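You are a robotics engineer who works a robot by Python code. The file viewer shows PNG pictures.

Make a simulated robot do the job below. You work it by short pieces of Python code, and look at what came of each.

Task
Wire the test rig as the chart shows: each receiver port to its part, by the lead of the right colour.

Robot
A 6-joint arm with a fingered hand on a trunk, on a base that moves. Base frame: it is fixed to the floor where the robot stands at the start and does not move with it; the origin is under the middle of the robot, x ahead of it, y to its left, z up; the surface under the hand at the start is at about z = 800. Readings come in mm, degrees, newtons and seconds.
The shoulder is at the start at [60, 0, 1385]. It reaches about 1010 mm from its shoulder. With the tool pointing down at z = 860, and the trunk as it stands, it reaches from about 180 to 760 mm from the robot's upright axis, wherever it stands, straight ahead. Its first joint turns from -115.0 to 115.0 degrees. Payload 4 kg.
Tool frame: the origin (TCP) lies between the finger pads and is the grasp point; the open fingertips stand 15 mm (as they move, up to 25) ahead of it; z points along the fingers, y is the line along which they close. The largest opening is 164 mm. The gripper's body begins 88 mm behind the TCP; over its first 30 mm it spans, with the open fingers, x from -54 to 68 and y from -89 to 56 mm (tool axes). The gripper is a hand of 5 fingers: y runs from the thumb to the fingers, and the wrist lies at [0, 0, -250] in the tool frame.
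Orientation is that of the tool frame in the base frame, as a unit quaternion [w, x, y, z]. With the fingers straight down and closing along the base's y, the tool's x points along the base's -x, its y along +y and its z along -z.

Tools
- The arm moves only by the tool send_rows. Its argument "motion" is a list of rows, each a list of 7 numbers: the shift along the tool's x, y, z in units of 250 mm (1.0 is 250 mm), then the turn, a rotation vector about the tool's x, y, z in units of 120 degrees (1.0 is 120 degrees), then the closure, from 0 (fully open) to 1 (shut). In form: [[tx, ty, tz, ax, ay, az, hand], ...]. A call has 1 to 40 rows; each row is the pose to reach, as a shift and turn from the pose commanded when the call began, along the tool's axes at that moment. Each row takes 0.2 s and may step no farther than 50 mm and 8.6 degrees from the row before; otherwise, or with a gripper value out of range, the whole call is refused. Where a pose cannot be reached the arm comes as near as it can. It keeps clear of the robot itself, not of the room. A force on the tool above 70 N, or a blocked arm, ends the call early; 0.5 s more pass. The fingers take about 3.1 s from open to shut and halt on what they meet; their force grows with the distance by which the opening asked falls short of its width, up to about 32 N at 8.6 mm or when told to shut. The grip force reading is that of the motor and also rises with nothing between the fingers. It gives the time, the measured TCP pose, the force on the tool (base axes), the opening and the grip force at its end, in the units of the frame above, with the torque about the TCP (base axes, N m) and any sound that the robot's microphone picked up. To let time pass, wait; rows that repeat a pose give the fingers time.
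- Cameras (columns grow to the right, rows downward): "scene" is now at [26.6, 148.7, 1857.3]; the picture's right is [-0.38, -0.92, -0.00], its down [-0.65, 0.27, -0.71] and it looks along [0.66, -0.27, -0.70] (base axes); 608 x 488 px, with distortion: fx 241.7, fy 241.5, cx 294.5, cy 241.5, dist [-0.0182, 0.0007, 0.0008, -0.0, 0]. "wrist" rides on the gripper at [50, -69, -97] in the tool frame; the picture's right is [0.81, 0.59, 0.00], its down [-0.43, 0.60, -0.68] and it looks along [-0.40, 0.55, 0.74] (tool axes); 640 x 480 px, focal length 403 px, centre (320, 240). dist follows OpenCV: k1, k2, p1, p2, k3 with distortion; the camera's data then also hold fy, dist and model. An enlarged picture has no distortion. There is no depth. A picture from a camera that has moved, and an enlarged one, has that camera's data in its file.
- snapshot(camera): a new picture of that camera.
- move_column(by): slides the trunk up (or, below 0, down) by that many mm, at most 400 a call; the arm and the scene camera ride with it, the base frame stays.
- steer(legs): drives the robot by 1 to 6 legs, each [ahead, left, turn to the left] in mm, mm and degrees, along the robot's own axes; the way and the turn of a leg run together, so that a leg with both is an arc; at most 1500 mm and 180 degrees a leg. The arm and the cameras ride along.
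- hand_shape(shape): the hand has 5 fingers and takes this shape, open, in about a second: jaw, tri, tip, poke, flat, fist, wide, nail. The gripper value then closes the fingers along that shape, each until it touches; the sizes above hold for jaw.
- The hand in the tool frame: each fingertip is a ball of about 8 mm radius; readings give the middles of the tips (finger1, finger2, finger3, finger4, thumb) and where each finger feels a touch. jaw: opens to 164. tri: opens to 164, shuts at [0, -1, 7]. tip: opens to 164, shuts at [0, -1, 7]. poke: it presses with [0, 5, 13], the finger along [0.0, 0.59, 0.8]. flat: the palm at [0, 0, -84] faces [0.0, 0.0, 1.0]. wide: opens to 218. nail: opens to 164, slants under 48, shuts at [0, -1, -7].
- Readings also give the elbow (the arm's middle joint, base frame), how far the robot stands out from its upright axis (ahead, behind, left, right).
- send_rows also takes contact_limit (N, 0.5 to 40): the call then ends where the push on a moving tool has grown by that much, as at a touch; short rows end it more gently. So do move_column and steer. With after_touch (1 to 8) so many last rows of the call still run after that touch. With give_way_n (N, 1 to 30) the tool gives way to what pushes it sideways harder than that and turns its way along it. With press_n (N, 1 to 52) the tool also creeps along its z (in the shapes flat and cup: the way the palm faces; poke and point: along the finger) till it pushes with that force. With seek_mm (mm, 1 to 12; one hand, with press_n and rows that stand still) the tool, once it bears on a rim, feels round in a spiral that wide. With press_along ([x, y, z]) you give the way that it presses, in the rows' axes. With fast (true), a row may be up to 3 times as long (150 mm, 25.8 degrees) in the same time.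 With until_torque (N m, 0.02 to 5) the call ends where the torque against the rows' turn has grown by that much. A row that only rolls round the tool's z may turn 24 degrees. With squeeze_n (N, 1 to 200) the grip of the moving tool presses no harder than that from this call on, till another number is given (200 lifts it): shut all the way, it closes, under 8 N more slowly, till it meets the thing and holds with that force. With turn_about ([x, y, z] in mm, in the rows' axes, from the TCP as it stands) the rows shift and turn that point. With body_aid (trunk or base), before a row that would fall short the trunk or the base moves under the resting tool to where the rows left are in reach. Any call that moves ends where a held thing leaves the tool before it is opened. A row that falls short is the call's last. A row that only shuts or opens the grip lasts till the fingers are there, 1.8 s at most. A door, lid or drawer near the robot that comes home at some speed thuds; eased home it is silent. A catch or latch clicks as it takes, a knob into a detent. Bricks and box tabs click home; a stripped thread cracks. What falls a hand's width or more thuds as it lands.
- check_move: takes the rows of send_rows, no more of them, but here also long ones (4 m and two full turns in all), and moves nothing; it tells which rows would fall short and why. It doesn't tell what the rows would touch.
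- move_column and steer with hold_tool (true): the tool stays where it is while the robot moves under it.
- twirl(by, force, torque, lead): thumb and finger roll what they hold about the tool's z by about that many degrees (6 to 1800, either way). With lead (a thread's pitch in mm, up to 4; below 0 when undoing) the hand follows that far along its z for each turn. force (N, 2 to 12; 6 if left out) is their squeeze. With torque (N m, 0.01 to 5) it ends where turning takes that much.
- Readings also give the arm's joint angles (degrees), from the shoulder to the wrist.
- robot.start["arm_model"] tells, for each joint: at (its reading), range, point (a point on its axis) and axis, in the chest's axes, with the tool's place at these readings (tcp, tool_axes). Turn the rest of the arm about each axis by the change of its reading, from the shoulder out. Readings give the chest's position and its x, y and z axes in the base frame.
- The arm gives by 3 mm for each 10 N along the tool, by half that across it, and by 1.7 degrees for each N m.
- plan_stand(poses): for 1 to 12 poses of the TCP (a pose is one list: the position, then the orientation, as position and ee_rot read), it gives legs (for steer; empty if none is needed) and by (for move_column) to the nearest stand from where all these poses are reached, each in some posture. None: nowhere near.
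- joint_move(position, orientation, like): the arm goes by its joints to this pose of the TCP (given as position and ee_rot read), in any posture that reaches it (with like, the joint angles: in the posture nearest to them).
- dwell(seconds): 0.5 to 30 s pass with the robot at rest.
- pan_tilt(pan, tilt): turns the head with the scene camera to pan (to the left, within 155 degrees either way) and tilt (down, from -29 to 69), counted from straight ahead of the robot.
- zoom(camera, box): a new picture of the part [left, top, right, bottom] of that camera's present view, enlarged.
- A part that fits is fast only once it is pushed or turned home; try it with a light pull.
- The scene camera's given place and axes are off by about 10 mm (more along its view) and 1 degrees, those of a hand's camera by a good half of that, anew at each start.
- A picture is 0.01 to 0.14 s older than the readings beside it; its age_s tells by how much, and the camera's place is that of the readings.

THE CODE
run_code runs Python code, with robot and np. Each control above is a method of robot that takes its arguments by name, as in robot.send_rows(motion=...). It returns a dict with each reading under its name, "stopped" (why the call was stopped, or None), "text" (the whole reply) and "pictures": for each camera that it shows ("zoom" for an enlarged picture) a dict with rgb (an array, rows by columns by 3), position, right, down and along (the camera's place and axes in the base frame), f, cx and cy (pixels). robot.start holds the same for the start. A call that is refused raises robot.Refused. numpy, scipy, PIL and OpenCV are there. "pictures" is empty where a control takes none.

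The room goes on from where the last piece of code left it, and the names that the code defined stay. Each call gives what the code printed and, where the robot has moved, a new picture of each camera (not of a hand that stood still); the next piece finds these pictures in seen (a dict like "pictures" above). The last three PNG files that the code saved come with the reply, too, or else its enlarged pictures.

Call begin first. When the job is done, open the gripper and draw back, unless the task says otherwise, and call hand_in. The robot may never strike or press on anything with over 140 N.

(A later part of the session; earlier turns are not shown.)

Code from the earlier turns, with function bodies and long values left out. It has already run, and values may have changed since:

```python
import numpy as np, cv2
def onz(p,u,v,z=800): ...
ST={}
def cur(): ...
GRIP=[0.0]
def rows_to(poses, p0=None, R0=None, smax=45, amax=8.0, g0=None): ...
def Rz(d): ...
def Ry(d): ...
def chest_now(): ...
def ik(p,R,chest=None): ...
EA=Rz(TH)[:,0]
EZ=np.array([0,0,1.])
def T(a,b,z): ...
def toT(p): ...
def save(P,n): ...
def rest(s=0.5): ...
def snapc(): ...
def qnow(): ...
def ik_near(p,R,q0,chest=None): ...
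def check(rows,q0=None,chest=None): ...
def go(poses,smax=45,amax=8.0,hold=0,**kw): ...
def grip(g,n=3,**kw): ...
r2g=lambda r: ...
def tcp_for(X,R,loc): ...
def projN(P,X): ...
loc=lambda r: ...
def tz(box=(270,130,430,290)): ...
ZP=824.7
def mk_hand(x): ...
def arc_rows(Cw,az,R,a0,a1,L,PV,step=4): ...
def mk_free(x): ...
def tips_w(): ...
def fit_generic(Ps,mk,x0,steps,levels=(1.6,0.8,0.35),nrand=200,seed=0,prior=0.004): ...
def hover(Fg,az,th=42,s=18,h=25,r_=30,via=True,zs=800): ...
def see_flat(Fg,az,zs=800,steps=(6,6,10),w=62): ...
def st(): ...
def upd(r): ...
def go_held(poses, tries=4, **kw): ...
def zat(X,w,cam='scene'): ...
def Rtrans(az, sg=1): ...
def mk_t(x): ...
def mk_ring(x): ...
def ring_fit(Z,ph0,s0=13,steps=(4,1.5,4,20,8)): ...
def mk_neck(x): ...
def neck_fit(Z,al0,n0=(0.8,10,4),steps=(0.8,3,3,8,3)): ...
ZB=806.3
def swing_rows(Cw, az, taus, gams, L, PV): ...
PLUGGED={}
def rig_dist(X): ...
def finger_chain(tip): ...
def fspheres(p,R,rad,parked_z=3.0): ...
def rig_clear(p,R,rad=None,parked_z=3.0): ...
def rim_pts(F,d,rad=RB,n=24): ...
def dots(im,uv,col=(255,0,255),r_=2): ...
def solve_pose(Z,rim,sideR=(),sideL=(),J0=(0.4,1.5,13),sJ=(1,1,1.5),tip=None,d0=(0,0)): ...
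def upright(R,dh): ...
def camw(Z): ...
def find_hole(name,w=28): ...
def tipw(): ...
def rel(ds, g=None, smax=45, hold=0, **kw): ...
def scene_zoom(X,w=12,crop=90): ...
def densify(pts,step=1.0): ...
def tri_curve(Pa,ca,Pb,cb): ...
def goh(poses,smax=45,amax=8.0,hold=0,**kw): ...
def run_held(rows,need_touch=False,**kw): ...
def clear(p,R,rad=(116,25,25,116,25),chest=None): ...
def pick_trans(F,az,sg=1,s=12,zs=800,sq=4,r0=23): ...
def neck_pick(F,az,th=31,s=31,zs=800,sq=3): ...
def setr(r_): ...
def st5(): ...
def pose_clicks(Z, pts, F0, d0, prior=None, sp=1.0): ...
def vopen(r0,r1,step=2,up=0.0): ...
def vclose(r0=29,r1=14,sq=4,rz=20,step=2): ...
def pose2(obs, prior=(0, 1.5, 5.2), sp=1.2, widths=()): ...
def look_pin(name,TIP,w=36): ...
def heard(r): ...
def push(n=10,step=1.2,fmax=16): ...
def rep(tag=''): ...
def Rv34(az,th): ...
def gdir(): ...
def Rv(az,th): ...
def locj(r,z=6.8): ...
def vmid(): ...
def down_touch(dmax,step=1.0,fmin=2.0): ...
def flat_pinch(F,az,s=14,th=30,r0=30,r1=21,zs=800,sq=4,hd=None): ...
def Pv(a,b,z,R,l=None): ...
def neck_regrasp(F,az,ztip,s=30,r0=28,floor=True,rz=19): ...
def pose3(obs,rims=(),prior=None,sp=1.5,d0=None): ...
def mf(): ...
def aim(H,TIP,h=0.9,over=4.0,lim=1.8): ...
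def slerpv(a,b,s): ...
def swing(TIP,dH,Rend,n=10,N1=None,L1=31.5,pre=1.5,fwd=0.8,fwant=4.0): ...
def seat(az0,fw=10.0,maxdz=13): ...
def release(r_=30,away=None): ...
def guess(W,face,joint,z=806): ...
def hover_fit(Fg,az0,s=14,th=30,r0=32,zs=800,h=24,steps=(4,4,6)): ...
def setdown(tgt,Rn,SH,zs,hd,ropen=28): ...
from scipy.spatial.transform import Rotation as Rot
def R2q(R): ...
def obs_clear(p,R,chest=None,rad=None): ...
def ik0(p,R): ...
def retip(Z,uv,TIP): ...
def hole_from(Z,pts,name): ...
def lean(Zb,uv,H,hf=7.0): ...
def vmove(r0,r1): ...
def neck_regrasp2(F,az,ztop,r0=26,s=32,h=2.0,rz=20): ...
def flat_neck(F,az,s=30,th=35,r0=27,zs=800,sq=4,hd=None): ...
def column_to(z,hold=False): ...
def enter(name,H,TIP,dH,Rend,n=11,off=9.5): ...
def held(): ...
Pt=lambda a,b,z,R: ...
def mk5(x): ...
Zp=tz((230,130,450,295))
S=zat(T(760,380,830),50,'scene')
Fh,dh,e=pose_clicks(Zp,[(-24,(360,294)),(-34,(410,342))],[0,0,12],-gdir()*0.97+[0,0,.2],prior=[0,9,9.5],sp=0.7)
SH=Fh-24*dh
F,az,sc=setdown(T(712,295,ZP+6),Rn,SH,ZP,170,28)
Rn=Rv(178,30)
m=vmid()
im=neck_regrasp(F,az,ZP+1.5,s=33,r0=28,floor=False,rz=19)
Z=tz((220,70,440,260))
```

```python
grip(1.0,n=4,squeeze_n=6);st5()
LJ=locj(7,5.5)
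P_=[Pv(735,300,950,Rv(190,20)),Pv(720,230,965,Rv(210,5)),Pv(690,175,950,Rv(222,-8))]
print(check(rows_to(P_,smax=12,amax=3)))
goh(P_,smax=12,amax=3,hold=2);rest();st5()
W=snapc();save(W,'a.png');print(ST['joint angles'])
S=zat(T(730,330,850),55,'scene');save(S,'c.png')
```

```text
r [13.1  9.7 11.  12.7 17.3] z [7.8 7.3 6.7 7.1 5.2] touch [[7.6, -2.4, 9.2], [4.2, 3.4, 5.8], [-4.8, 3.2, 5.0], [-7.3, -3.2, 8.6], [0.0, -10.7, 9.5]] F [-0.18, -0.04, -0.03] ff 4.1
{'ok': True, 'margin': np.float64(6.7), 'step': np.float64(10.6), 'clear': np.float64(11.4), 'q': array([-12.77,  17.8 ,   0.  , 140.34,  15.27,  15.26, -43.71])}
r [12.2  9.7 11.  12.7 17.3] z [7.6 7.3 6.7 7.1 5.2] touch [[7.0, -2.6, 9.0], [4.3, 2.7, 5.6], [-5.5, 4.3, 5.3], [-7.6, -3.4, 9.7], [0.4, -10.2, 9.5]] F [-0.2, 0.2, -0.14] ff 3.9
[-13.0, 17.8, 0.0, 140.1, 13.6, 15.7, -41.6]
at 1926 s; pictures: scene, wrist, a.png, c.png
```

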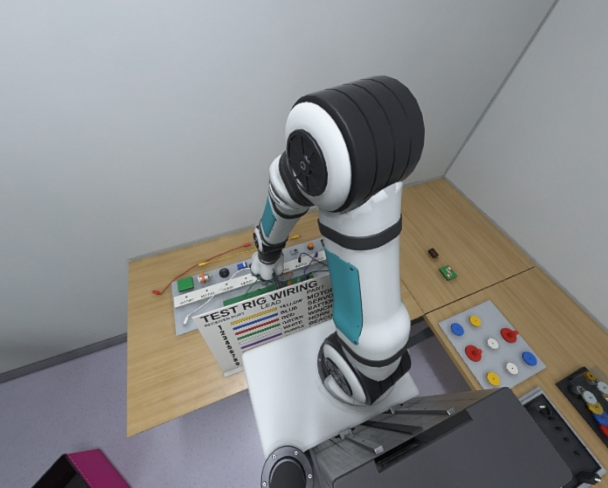

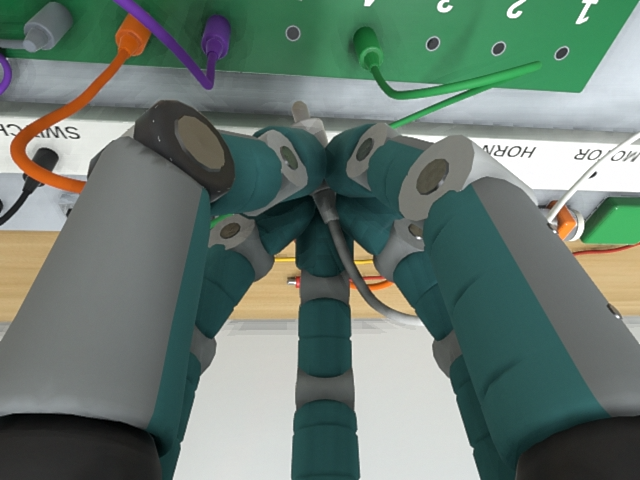

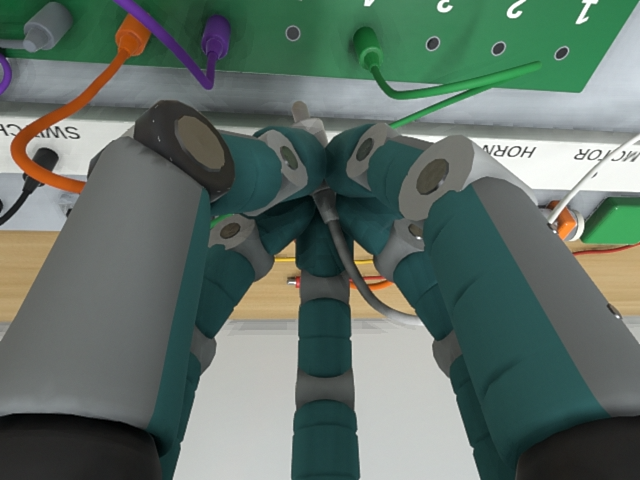

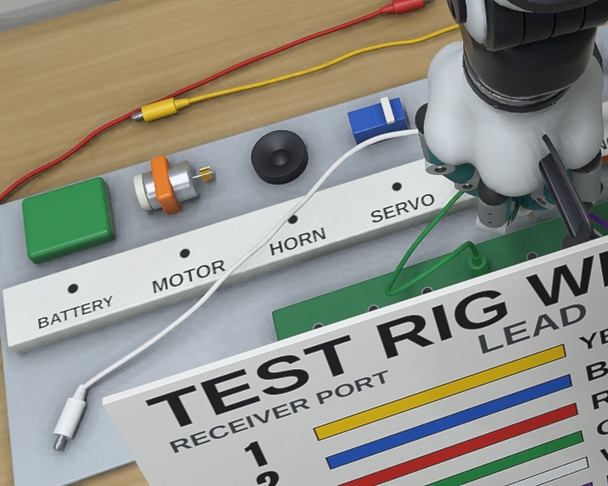

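```python
P_=[Pv(706,178,890,Rv(222,-14))]
print(check(rows_to(P_,smax=8,amax=2)))
goh(P_,smax=8,amax=2,hold=2);rest();st5()
Za=tz((255,80,355,155));Zb=tz((280,175,380,250));save(Za,'a.png');save(Zb,'b.png');print(ST['joint angles'])
```

```text
{'ok': True, 'margin': np.float64(6.8), 'step': np.float64(16.8), 'clear': np.float64(14.4), 'q': array([ -10.52,   29.79,    0.  ,  138.96,   96.38,    7.36, -127.13])}
r [12.2  9.7 11.  12.7 17.3] z [7.6 7.3 6.7 7.1 5.2] touch [[7.0, -3.4, 9.5], [4.2, 3.1, 5.9], [-4.2, 3.9, 5.0], [-6.4, -3.0, 8.5], [-0.7, -10.2, 9.7]] F [0.44, 0.33, -0.28] ff 4.8
[-10.6, 29.7, 0.0, 138.9, 92.9, 7.5, -123.5]
at 1933 s; pictures: scene, wrist, a.png, b.png
```

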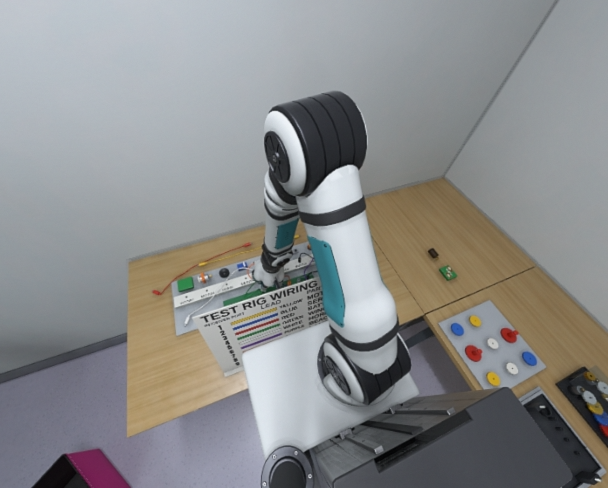

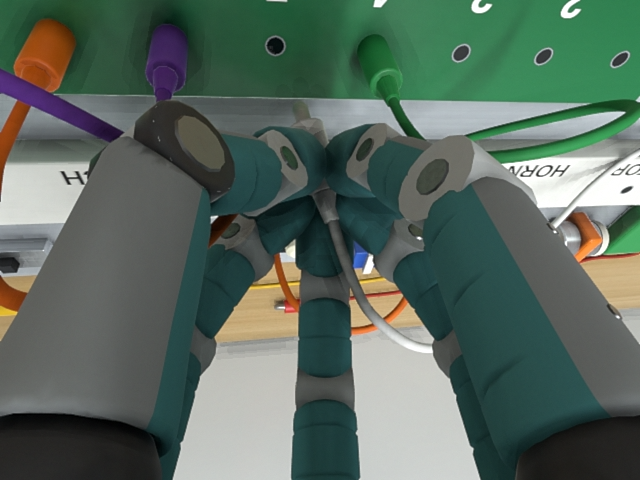

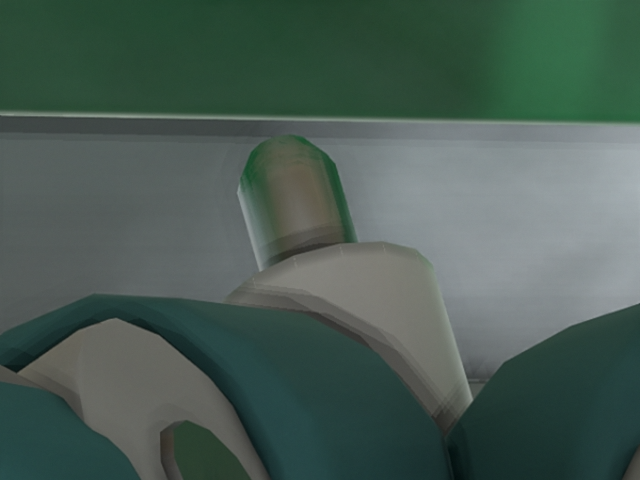

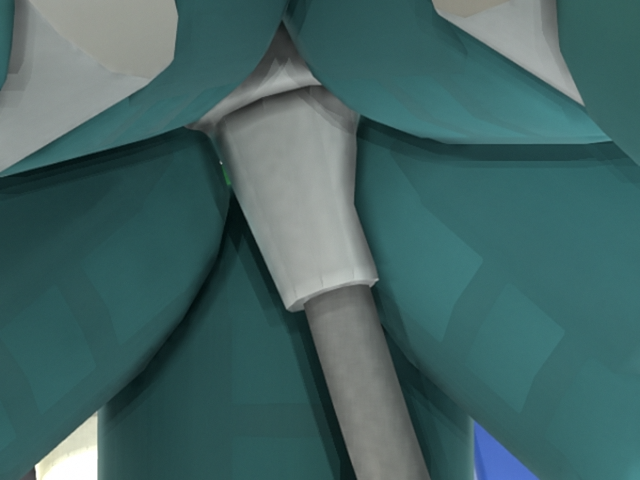

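```python
F,d=pose3([(Za,6.9,(289,184)),(Zb,-34,(333,297))],rims=[(Za,0,6.0,[(228,300),(290,258),(340,244),(400,246)])],prior=[0,3,5.5],sp=1.5)
TIP=F+6.9*d;dH=d
p,R=cur();print(toT(R@d),toT(p+R@TIP))
H,im=find_hole('5',w=24);save(im,'b.png')
t=H+EZ*10-(p+R@TIP);print(toT(t))
P_=[(p+t*[1,1,0.3],R,None),(p+t,R,None)];c=check(rows_to(P_,smax=4));print(c)
if c['ok']:
    rel([t*[1,1,0.3],t],smax=4,hold=2);rest();st5()
    Z,W,H2=look_pin('5',TIP);print(toT(H2-H))
```

```text
F [  3.11 -16.16  27.67] d [ 0.13 -0.63  0.76] tilt 40.1 tip [  3.97 -20.53  32.95] J [-1.15  5.33  1.68] res 0.71
[-0.41 -0.19 -0.89] [689.55 168.89 856.9 ]
hole 5 [0.33 0.75 3.24] 0.74
[ -4.46  -6.33 -22.21]
{'ok': True, 'margin': np.float64(7.7), 'step': np.float64(4.9), 'clear': np.float64(36.1), 'q': array([  -9.42,   33.89,    0.  ,  138.44,  117.42,    8.78, -149.4 ])}
r [12.2  9.7 11.  12.7 17.3] z [7.6 7.3 6.7 7.1 5.2] touch [[7.0, -2.8, 9.2], [3.9, 2.9, 6.3], [-5.5, 3.4, 5.4], [-7.1, -3.3, 8.9], [0.5, -9.8, 9.7]] F [-0.22, 0.4, -0.25] ff 4.8
hole [0.68 0.31] 0.69 tip px [323.39 309.86]
[ 0.35 -0.44  0.  ]
at 1939 s; pictures: scene, wrist, b.png, a.png
```

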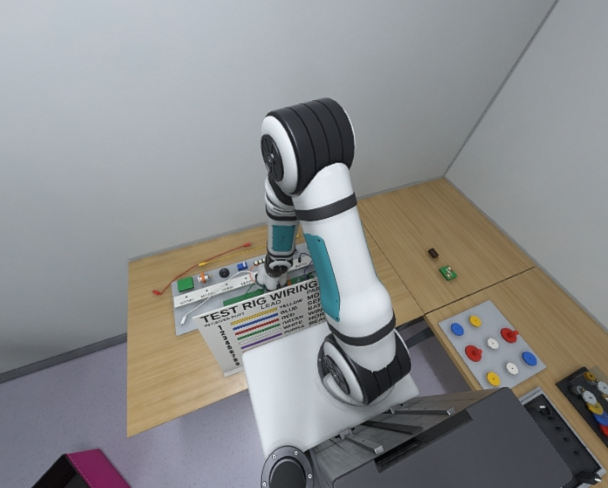

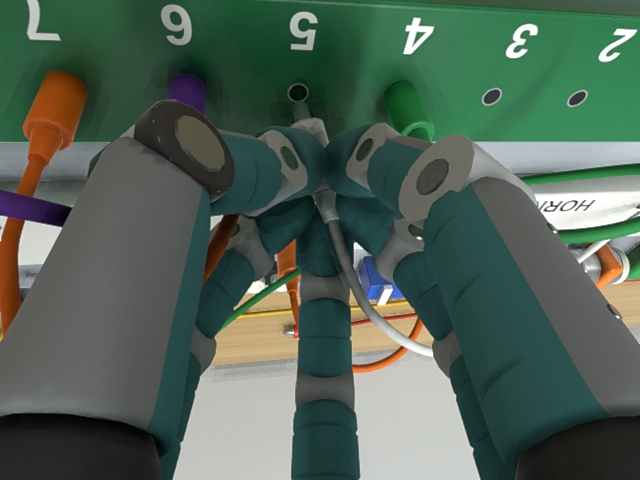

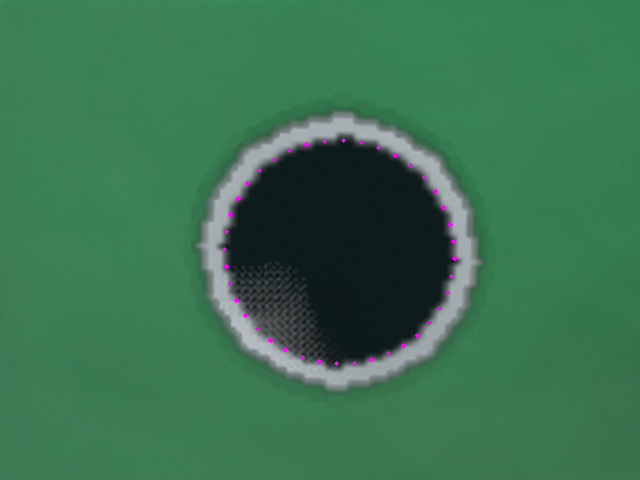

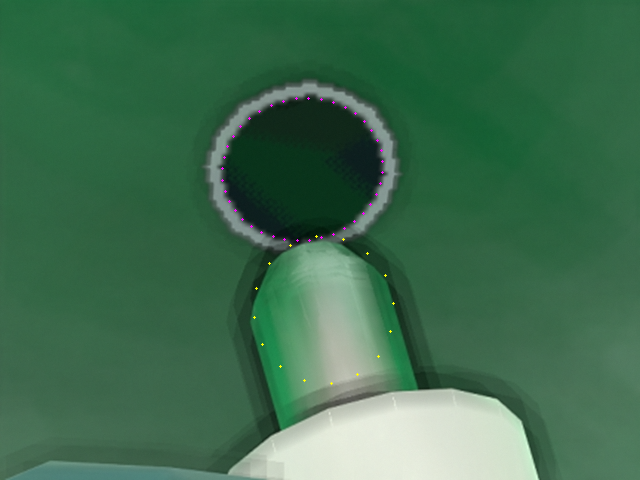

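```python
H=H2;TIP=retip(Z,(321,310),TIP)
grip(1.0,n=2,squeeze_n=5)
Zh,Zb=enter('5',H,TIP,dH,Rv(222,-5),n=10,off=2)
```

```text
t [ 0.07  0.1  -9.44] los 36.0
along -1.6 [ 0.27 -0.22  2.01]
hole [1.78 1.43] 0.48 tip px [321. 310.]
L0 35.9 N0 [-0.6   2.12  5.5 ]
1 [0.6 0.  0.4] 1.0 [] 
2 [-0.4 -0.1  0.8] 1.9 [] 
3 [2.  1.1 4.3] 1.8 [] 
4 [1.3 0.8 6.5] 1.1 [] 
5 [1.9 0.4 4.6] 0.9 [] 
6 [1.1 0.3 2.8] 1.3 [] 
7 [1.1 0.2 4.4] 1.2 [] 
8 [ 1.3 -0.5  3.7] 1.3 [] 
9 [1.  1.6 3.9] 1.3 [] 
10 [1.5 0.1 3.9] 1.3 [] 
r [ 9.6  6.2  7.6 10.6 13.2] z [6.8 5.9 5.9 8.  4.7] touch [[5.4, -2.5, 9.4], [3.3, 1.3, 6.3], [-2.5, 1.8, 7.4], [-7.2, -1.9, 11.4], [-0.1, -7.1, 6.7]] F [1.4, -0.4, 3.9] ff 5.1
at 1954 s; pictures: scene, wrist, a.png, b.png, c.png
```

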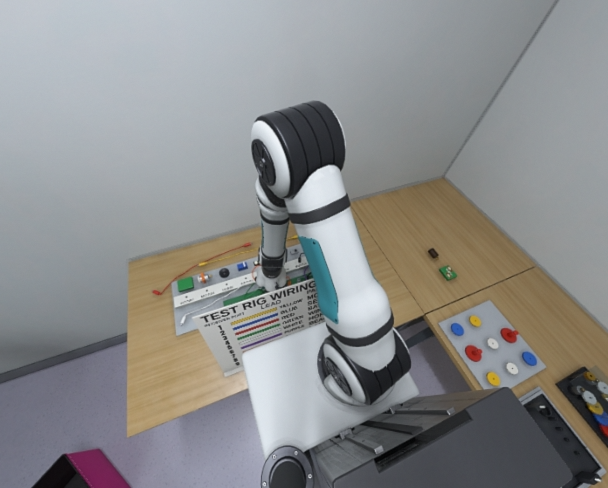

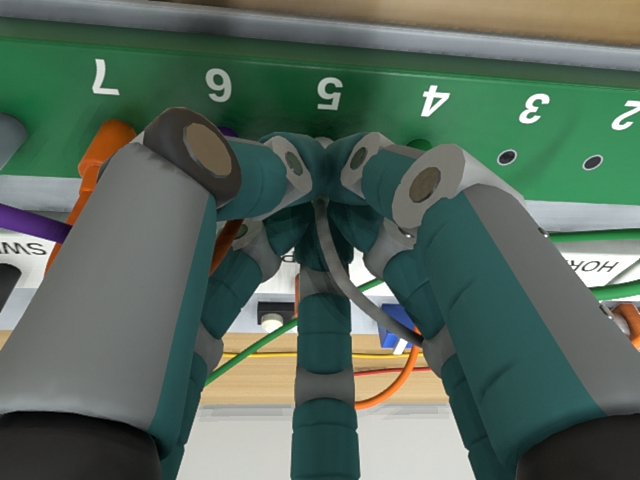

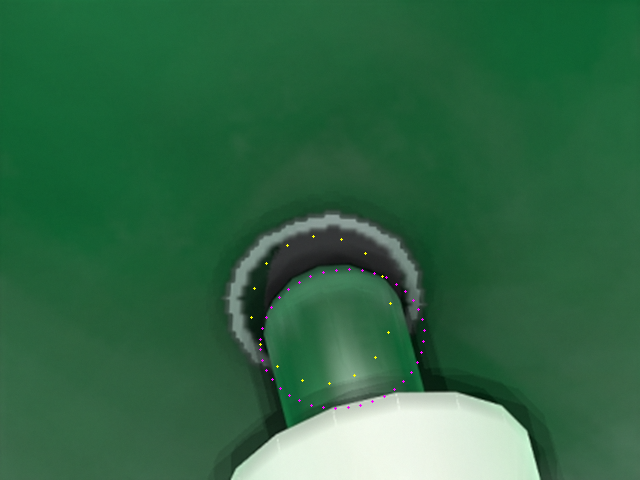

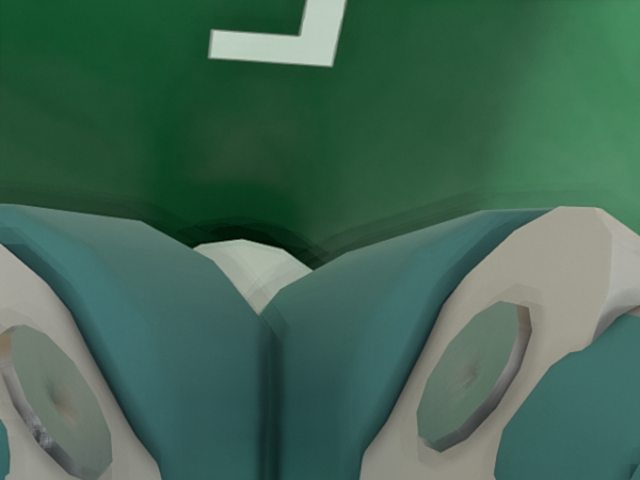

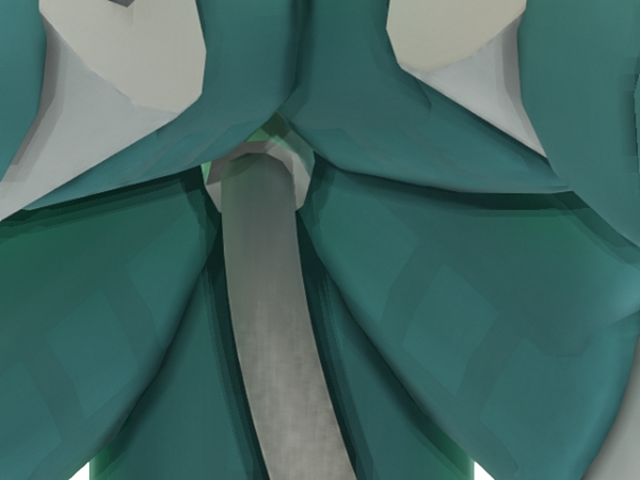

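```python
W=camw(Zh);print(projN(W,H))
e=lean(Zb,(258,187),H+EA*0.3);rel([-e*0.78-EZ],smax=2,hold=2)
ok=seat(220,fw=10,maxdz=18);st5()
Zh=tz((285,100,385,175));save(Zh,'a.png')
```

```text
[253.97 313.23]
joint off [-8.44 -4.44  0.  ] deg 12.5
(0, 0) 1.3 [-1.5 -0.   9.6] False
(1.6, 220) 4.3 [-0.3  0.3  6.8] True
seated [0.2 0.2 9.7] [687.28 163.32 854.63]
r [ 8.7  5.1  7.4 10.4 13.6] z [7.1 7.2 5.3 6.7 5.2] touch [[4.5, -2.7, 9.9], [2.0, 0.9, 6.8], [-3.5, 2.0, 5.9], [-6.0, -2.0, 10.2], [-0.4, -6.7, 5.4]] F [0.2, 0.1, 9.7] ff 5.0
at 1962 s; pictures: scene, wrist, a.png
```

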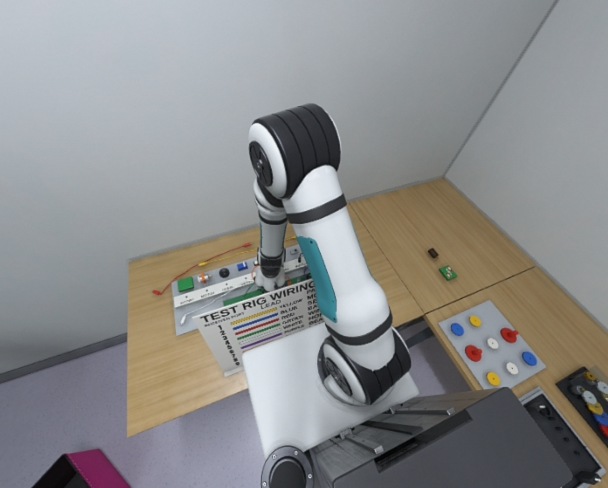

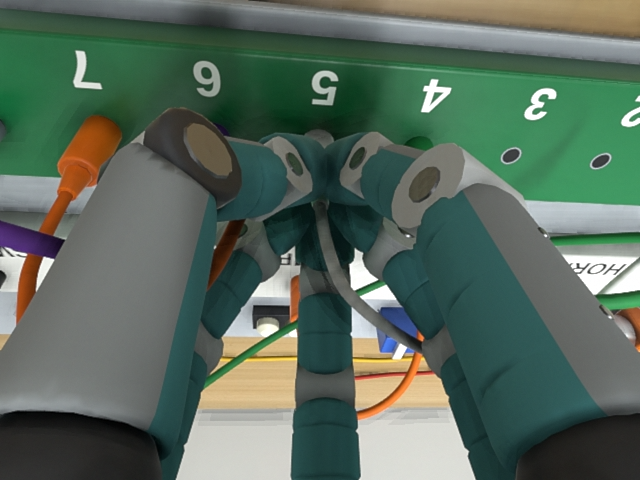

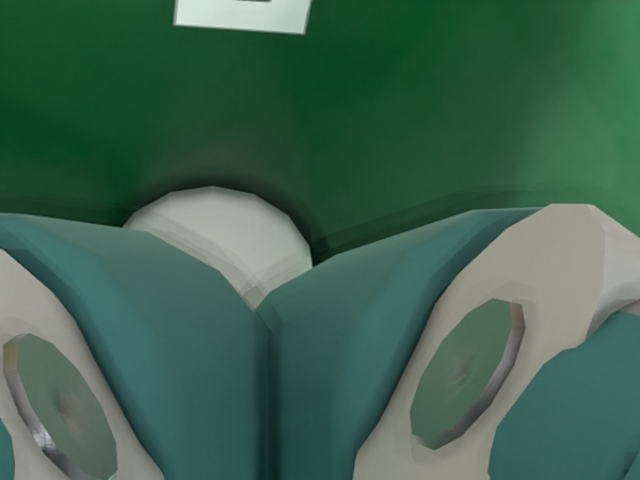

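```python
def release2():
    rel([EZ*3])
    grip(r2g(19),n=3,squeeze_n=4);setr(19);st5()
    rel([EZ*25,EZ*45+EA*4],smax=8,hold=1);grip(r2g(26),n=2);setr(26)
    rel([EZ*40+EA*12,EZ*100+EA*30],smax=10,hold=2);rest();st5()
PLUGGED['5']='white';release2()
go([(T(740,280,1020),Rv(190,5),None),(T(690,470,950),Rv(140,20),r2g(40))],hold=2);setr(40);rest()
W=snapc();save(W,'a.png')
S=zat(T(730,330,830),55,'scene');save(S,'b.png')
```

```text
r [18.7 18.2 18.6 18.4 19.2] z [6.7 6.3 6.3 7.4 7.4] touch None F [-0.32, 0.56, 0.13] ff 0.1
r [25.8 26.6 25.4 26.9 26.4] z [7.3 6.  6.1 6.3 7. ] touch None F [0.4, -0.08, 0.12] ff 0.1
at 1977 s; pictures: scene, wrist, a.png, b.png
```

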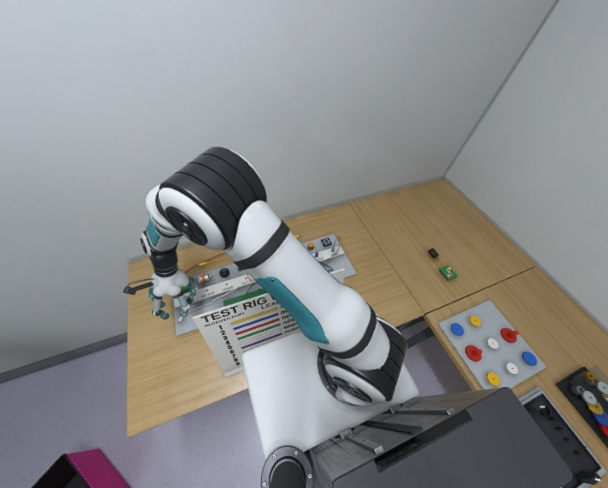

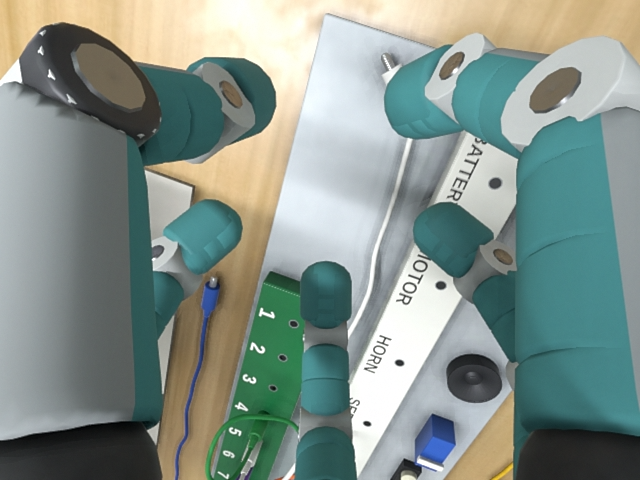

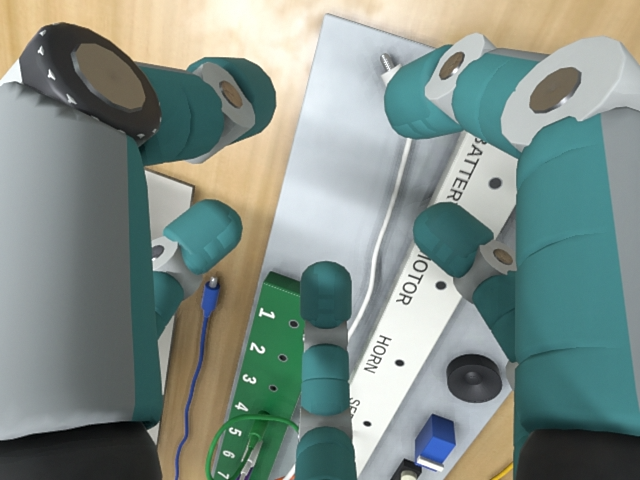

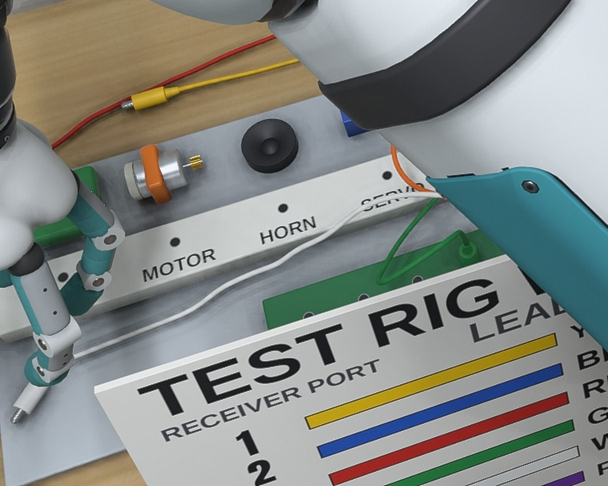

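```python
Fg=onz(W,392,72,ZB+6);print(toT(Fg));az=140
F,az,sc=hover_fit(Fg,az,s=16,th=30,r0=29,zs=ZB,h=30,steps=(4,4,14))
for hd in (az,az-10):
  for s in (16,13):
    Rp=Rv(hd,30);X=F-Rz(az)@EA*s;X[2]=ZB+8;setr(29)
    print(round(hd),s,rig_clear(tcp_for(X,Rp,locj(29))+[0,0,1],Rp))
```

```text
[691.01 504.73 812.3 ]
fit [691.42 506.81 812.3 ] 137.0 0.54
137 16 [21.12 -4.68  1.26 17.47 27.96]
137 13 [22.17 -3.59  1.26 17.47 28.35]
127 16 [20.97 -4.67  1.26 17.47 29.18]
127 13 [22.   -3.56  1.26 17.47 29.84]
at 1982 s; pictures: scene, wrist, a.png
```

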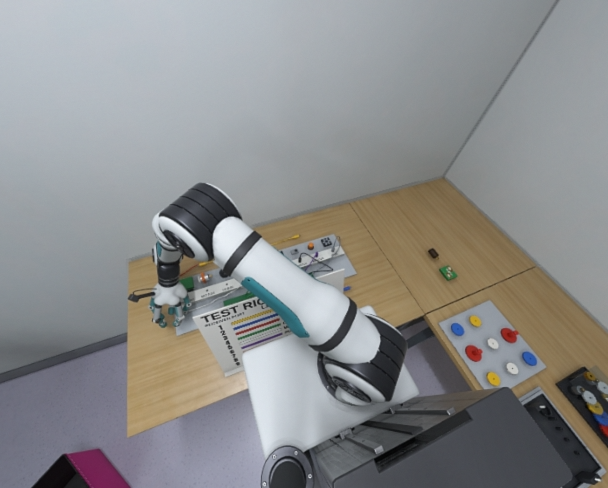

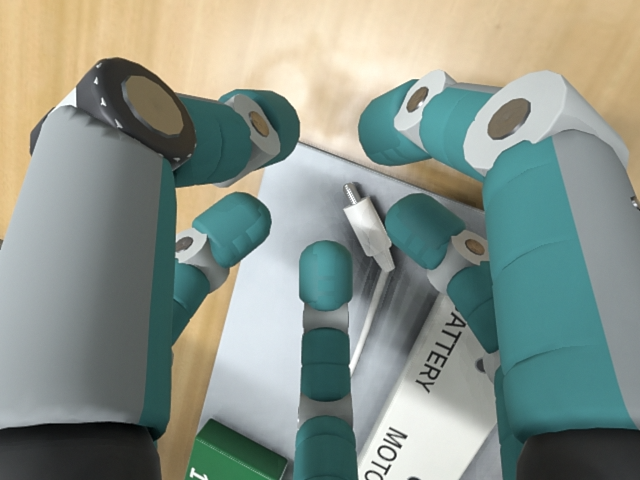

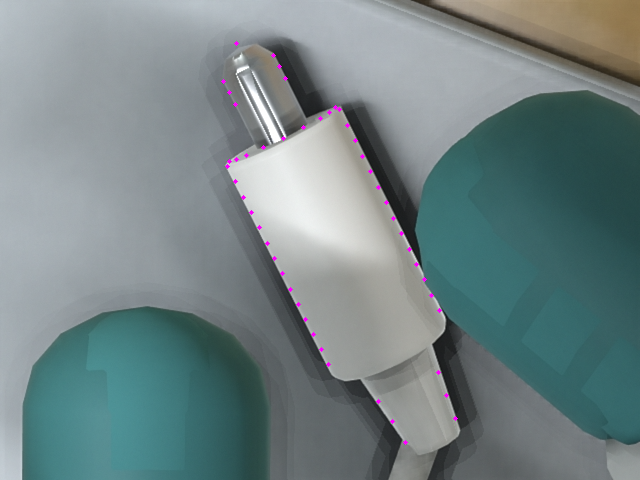

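```python
for hd in (137,125,115):
  for th in (26,22):
    for r0 in (27,24):
        Rp=Rv(hd,th);setr(r0);out=[]
        for s in (16,14):
            X=F-Rz(az)@EA*s;X[2]=ZB+8
            out.append(rig_clear(tcp_for(X,Rp,locj(r0))+[0,0,1],Rp)[1].round(1))
        print(hd,th,r0,out)
```

```text
137 26 27 [np.float64(-2.7), np.float64(-2.0)]
137 26 24 [np.float64(-2.6), np.float64(-1.8)]
137 22 27 [np.float64(-0.8), np.float64(-0.1)]
137 22 24 [np.float64(-0.7), np.float64(0.1)]
125 26 27 [np.float64(-2.6), np.float64(-1.9)]
125 26 24 [np.float64(-2.4), np.float64(-1.5)]
125 22 27 [np.float64(-0.8), np.float64(-0.1)]
125 22 24 [np.float64(-0.5), np.float64(0.3)]
115 26 27 [np.float64(-1.9), np.float64(-1.0)]
115 26 24 [np.float64(-1.4), np.float64(-0.3)]
115 22 27 [np.float64(-0.2), np.float64(0.6)]
115 22 24 [np.float64(0.3), np.float64(1.2)]
at 1982 s; pictures: none, as the robot has not moved
```

```python
flat_pinch(F,az,s=14,th=21,r0=25,zs=ZB,hd=127)
rel([EZ*5,EZ*20],smax=5,hold=2);st5();print(held())
Zp=tz((230,130,450,295));save(Zp,'b.png')
```

```text
rig [14.37  0.51  1.28 11.3  19.34]
err [-1.97 -1.04]
down 3.0 [702.58 498.49 816.44]
r [24.  23.5 24.  23.7 25.1] z [5.4 6.  6.6 5.8 7. ] touch [None, [31.7, 39.6, -8.2], None, None, None] F [-1.4, 0.9, 1.3] ff 0.1
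None
r [10.9 15.6 14.4 11.3 13.1] z [4.3 6.7 5.3 3.7 5.9] touch [None, [6.9, 10.5, 8.2], [-6.0, 9.6, 7.3], None, None] F [0.0, 0.2, -0.4] ff 4.2
r [10.9 15.6 14.4 11.3 13.1] z [4.3 6.7 5.3 3.7 5.9] touch [None, [7.3, 10.4, 8.0], [-6.2, 8.9, 6.8], None, None] F [-0.05, -0.29, 0.05] ff 3.3
True
at 1994 s; pictures: scene, wrist, b.png
```

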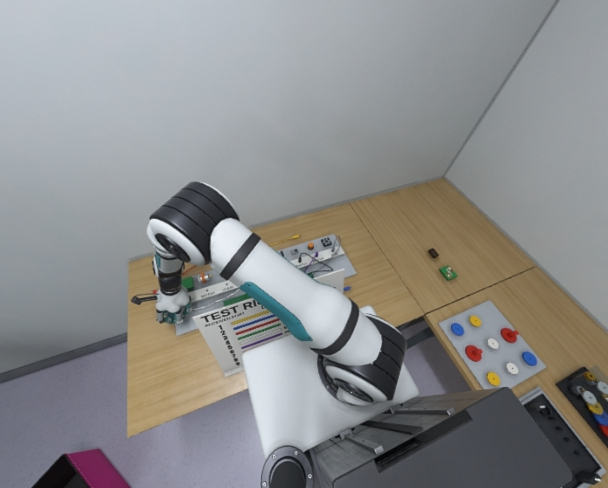

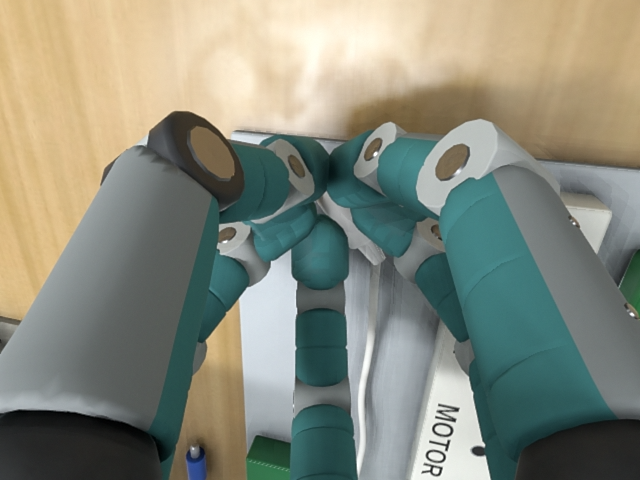

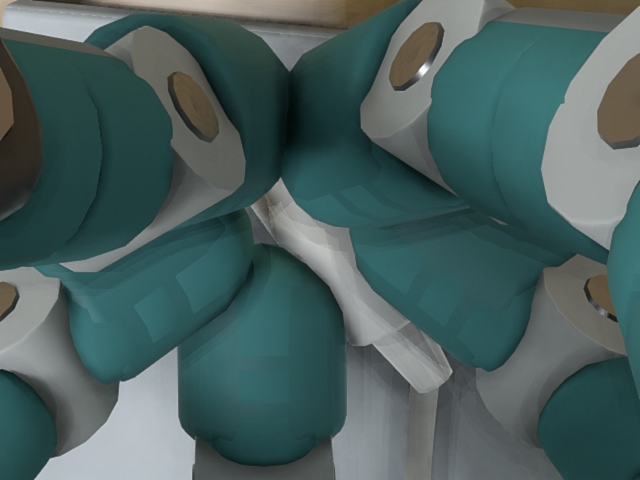

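```python
LJ=locj(16,5.5);setr(15)
goh([Pv(700,480,890,Rv(110,21)),Pv(790,430,930,Rv(130,12)),Pv(880,330,940,Rv(175,3)),Pv(810,305,920,Rv(180,15)),Pv(722,297,885,Rv(180,26)),Pv(716,297,862,Rv(180,26))],smax=20,amax=5,hold=2);rest();st5()
Zp=tz((230,130,450,295));save(Zp,'a.png')
S=zat(T(790,230,840),50,'scene');save(S,'b.png')
```

```text
r [10.9 15.6 14.4 11.3 13.1] z [4.3 6.7 5.3 3.7 5.9] touch [None, [7.2, 10.6, 7.9], [-6.0, 10.3, 8.2], None, None] F [0.17, -0.14, -0.15] ff 3.7
at 2004 s; pictures: scene, wrist, a.png, b.png
```

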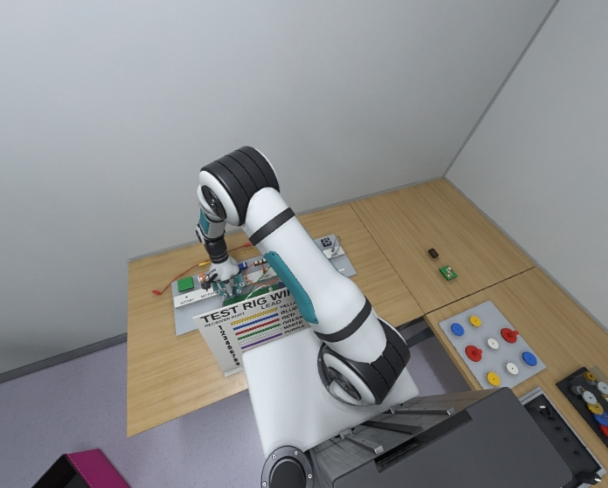

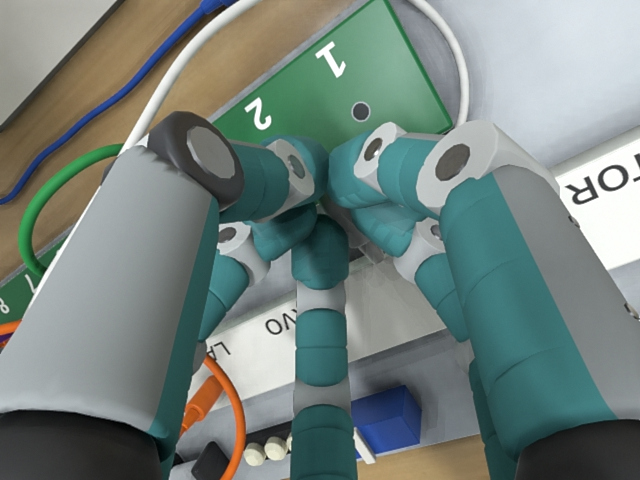

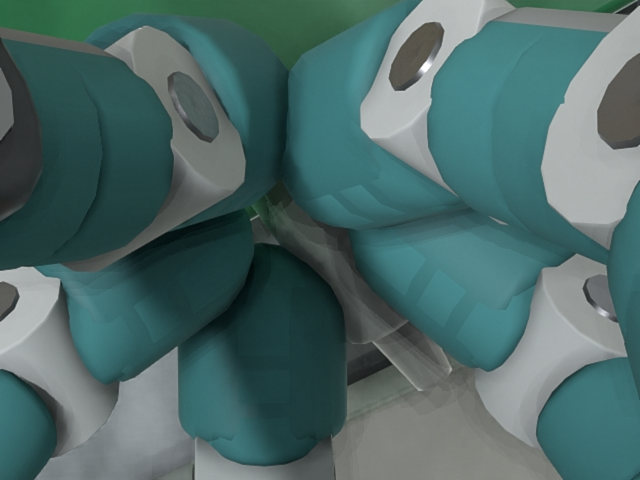

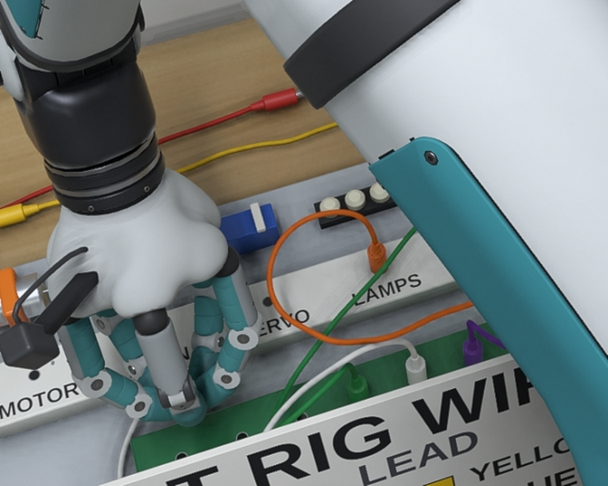

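```python
goh([Pv(730,320,890,Rv(170,20)),Pv(760,420,905,Rv(120,20)),Pv(790,500,900,Rv(85,20))],smax=15,amax=5,hold=2);rest();st5()
W=snapc();save(W,'a.png')
goh([Pv(795,480,890,Rv(110,20)),Pv(792,440,885,Rv(128,20))],smax=10,amax=4,hold=2);rest();st5()
S=zat(T(770,300,840),50,'scene');save(S,'b.png')
```

```text
r [10.9 15.6 14.4 11.3 13.1] z [4.3 6.7 5.3 3.7 5.9] touch [None, [6.7, 11.0, 7.6], [-5.5, 9.9, 9.2], None, None] F [0.23, -0.28, -0.6] ff 4.1
r [10.9 14.5 14.4 11.3 13.1] z [4.3 5.6 5.3 3.7 5.9] touch [None, [6.8, 10.4, 7.9], [-4.7, 9.1, 8.6], None, None] F [0.28, -0.21, -0.17] ff 4.0
at 2016 s; pictures: scene, wrist, a.png, b.png
```

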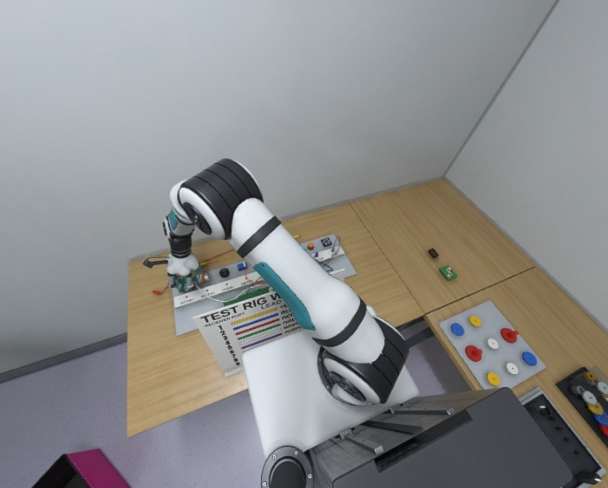

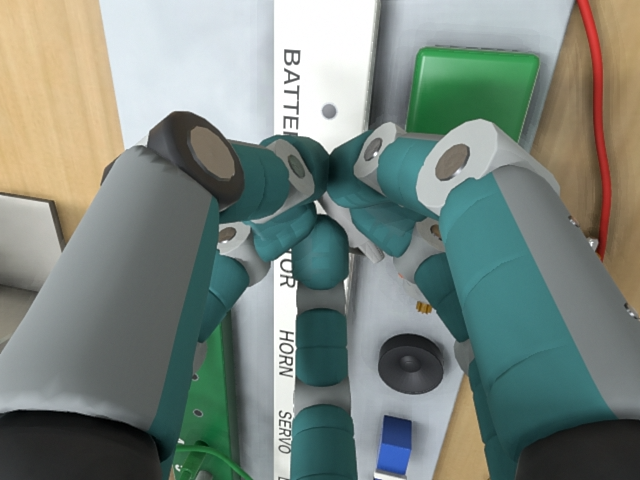

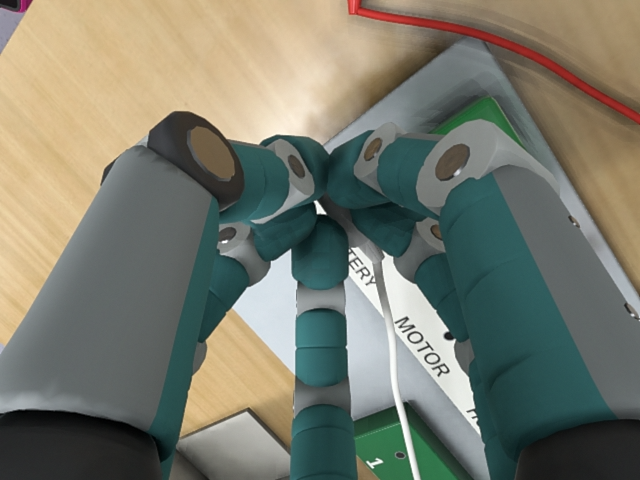

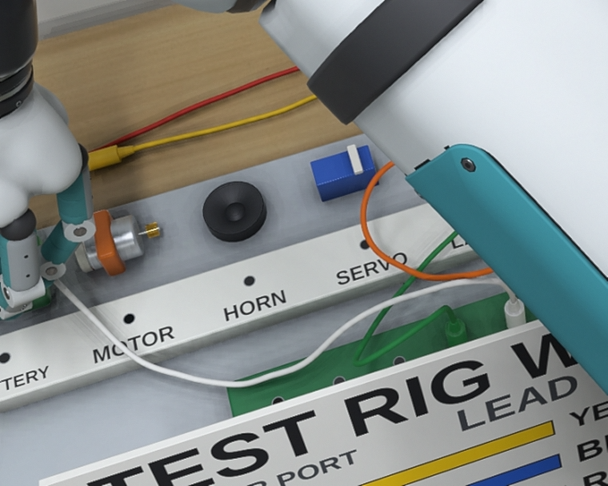

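```python
print([ (j['range']) for j in robot.start['arm_model']['joints']] if 'joints' in robot.start['arm_model'] else robot.start['arm_model'])
print(ST['joint angles'])
for hd in (0,15,30):
    for b in (430,490):
        Rn=Rv(hd,30);p_=tcp_for(T(735,b,827),Rn,locj(28));print(hd,b,[np.round(q,0) for q in ik(p_,Rn)],clear(p_,Rn,(28,)*5))
```

```text
{'at': [60.06, 37.97, 0.0, 117.9, -0.01, 24.14, -150.05], 'range': [[-112.0, 112.0], [-18.0, 155.0], [0.0, 0.0], [2.0, 147.0], [-164.0, 164.0], [-81.0, 81.0], [-172.0, 172.0]], 'point': [[59.2, 1.1, -99.6], [59.1, 1.1, 0.4], [91.6, -55.2, 83.9], [182.6, -213.3, 254.8], [226.8, -290.0, 152.7], [283.1, -387.6, -98.0], [283.1, -387.7, -168.0]], 'axis': [[0.0006, -0.0008, -1.0], [0.8665, 0.4991, 0.0001], [0.0, 0.0, 0.0], [0.8665, 0.4991, 0.0001], [0.2046, -0.355, -0.9122], [0.8664, 0.4993, 0.0], [0.0005, -0.0008, -1.0]], 'slides': [False, False, False, False, False, False, False], 'tcp': [283.2, -387.8, -348.0], 'tool_axes': [[-1.0, -0.0001, -0.0005], [-0.0001, 1.0, -0.0008], [0.0005, -0.0008, -1.0]]}
[-31.5, 52.3, 0.0, 88.9, 28.9, 44.8, 62.3]
0 430 [array([-51.,  50.,   0., 112., -96.,  23., -37.]), array([-51.,  50.,   0., 112.,  84., -23., 143.])] 13.014501041784342
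0 490 [array([-55.,  54.,   0., 102., -79.,  25., -52.]), array([-55.,  54.,   0., 102., 101., -25., 128.])] 44.23503028803984
15 430 [array([ -48.,   49.,    0.,  115., -122.,   19.,  -27.]), array([-48.,  49.,   0., 115.,  58., -19., 153.])] 9.061776473578519
15 490 [array([ -53.,   52.,    0.,  107., -101.,   18.,  -45.]), array([-53.,  52.,   0., 107.,  79., -18., 135.])] 28.98510817985779
30 430 [array([ -45.,   49.,    0.,  117., -154.,   17.,  -12.]), array([-45.,  49.,   0., 117.,  26., -17., 168.])] 19.87703345953787
30 490 [array([ -50.,   51.,    0.,  109., -133.,   13.,  -29.]), array([-50.,  51.,   0., 109.,  47., -13., 151.])] 25.246988824610114
at 2016 s; pictures: none, as the robot has not moved
```

```python
def R_from(X,loc,w,R0):
    c,C=chest_now();R=R0
    for i in range(25):
        q=ik(tcp_for(X,R,loc),R)[0]
        Rn_=C@Rz(-q[0])@Ry(q[1]+q[3])@Rz(w[0])@Ry(w[1])@Rz(w[2])@Rz(90)
        rv=Rot.from_matrix(R.T@Rn_).as_rotvec();R=R@Rot.from_rotvec(rv*0.5).as_matrix()
    return R
def wrist_rows(Xs,loc,Rend,branch,n=30):
    p,R=cur();q0=ik_near(p,R,qnow());q1=ik(tcp_for(Xs[-1],Rend,loc),Rend)[branch]
    P=np.array([p+R@loc]+list(Xs));L=np.r_[0,np.cumsum(np.linalg.norm(np.diff(P,axis=0),axis=1))];rows=[]
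    for i in range(1,n+1):
        s=i/n;X=np.array([np.interp(s*L[-1],L,P[:,k]) for k in range(3)]);w=q0[4:]+(q1[4:]-q0[4:])*s
        R=R_from(X,loc,w,R) if i<n else Rend
        rows.append((tcp_for(X,R,loc),R,GRIP[0]))
    print('wrist',q0[4:].round(0),'->',q1[4:].round(0));return rows
def hd_th(R):
    g=toT(R@gdir());z=toT(R[:,2]);return round(np.degrees(np.arctan2(-g[1],-g[0]))),round(np.degrees(np.arcsin(-g[2]))),round(np.degrees(np.arccos(-z[2])))
Rn=Rv(8,26)
rows=wrist_rows([T(770,465,885),T(745,445,865)],LJ,Rn,1,n=32)
print(check(rows));print([hd_th(r[1]) for r in rows[::4]])
print(max(np.degrees(np.linalg.norm(Rot.from_matrix(a[1].T@b[1]).as_rotvec())) for a,b in zip(rows,rows[1:])))
```

```text
wrist [29. 45. 62.] -> [ 98. -17. 120.]
{'ok': True, 'margin': np.float64(34.5), 'step': np.float64(2.4), 'clear': np.float64(39.1), 'q': array([-48.93,  45.47,   0.  , 111.75,  97.95, -16.85, 119.64])}
[(123, 20, 20), (108, 22, 22), (92, 23, 23), (77, 24, 24), (62, 24, 24), (47, 24, 24), (33, 24, 24), (19, 25, 25)]
4.040627071529152
at 2016 s; pictures: none, as the robot has not moved
```

```python
r=run_held(rows+[rows[-1]]*2);rest();st5();print(ST['joint angles'],hd_th(cur()[1]))
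Zp=tz((230,130,450,295));save(Zp,'a.png')
S=zat(T(720,380,840),50,'scene');save(S,'b.png')
```

```text
r [11.9 14.5 14.4 11.3 13.1] z [3.5 5.6 5.3 3.7 5.9] touch [None, [6.9, 8.9, 8.3], [-6.8, 9.7, 9.0], None, None] F [-0.56, -0.26, -0.13] ff 3.6
[-49.2, 45.3, 0.0, 111.9, 98.9, -17.0, 118.9] (8, 26, 26)
at 2026 s; pictures: scene, wrist, a.png, b.png
```

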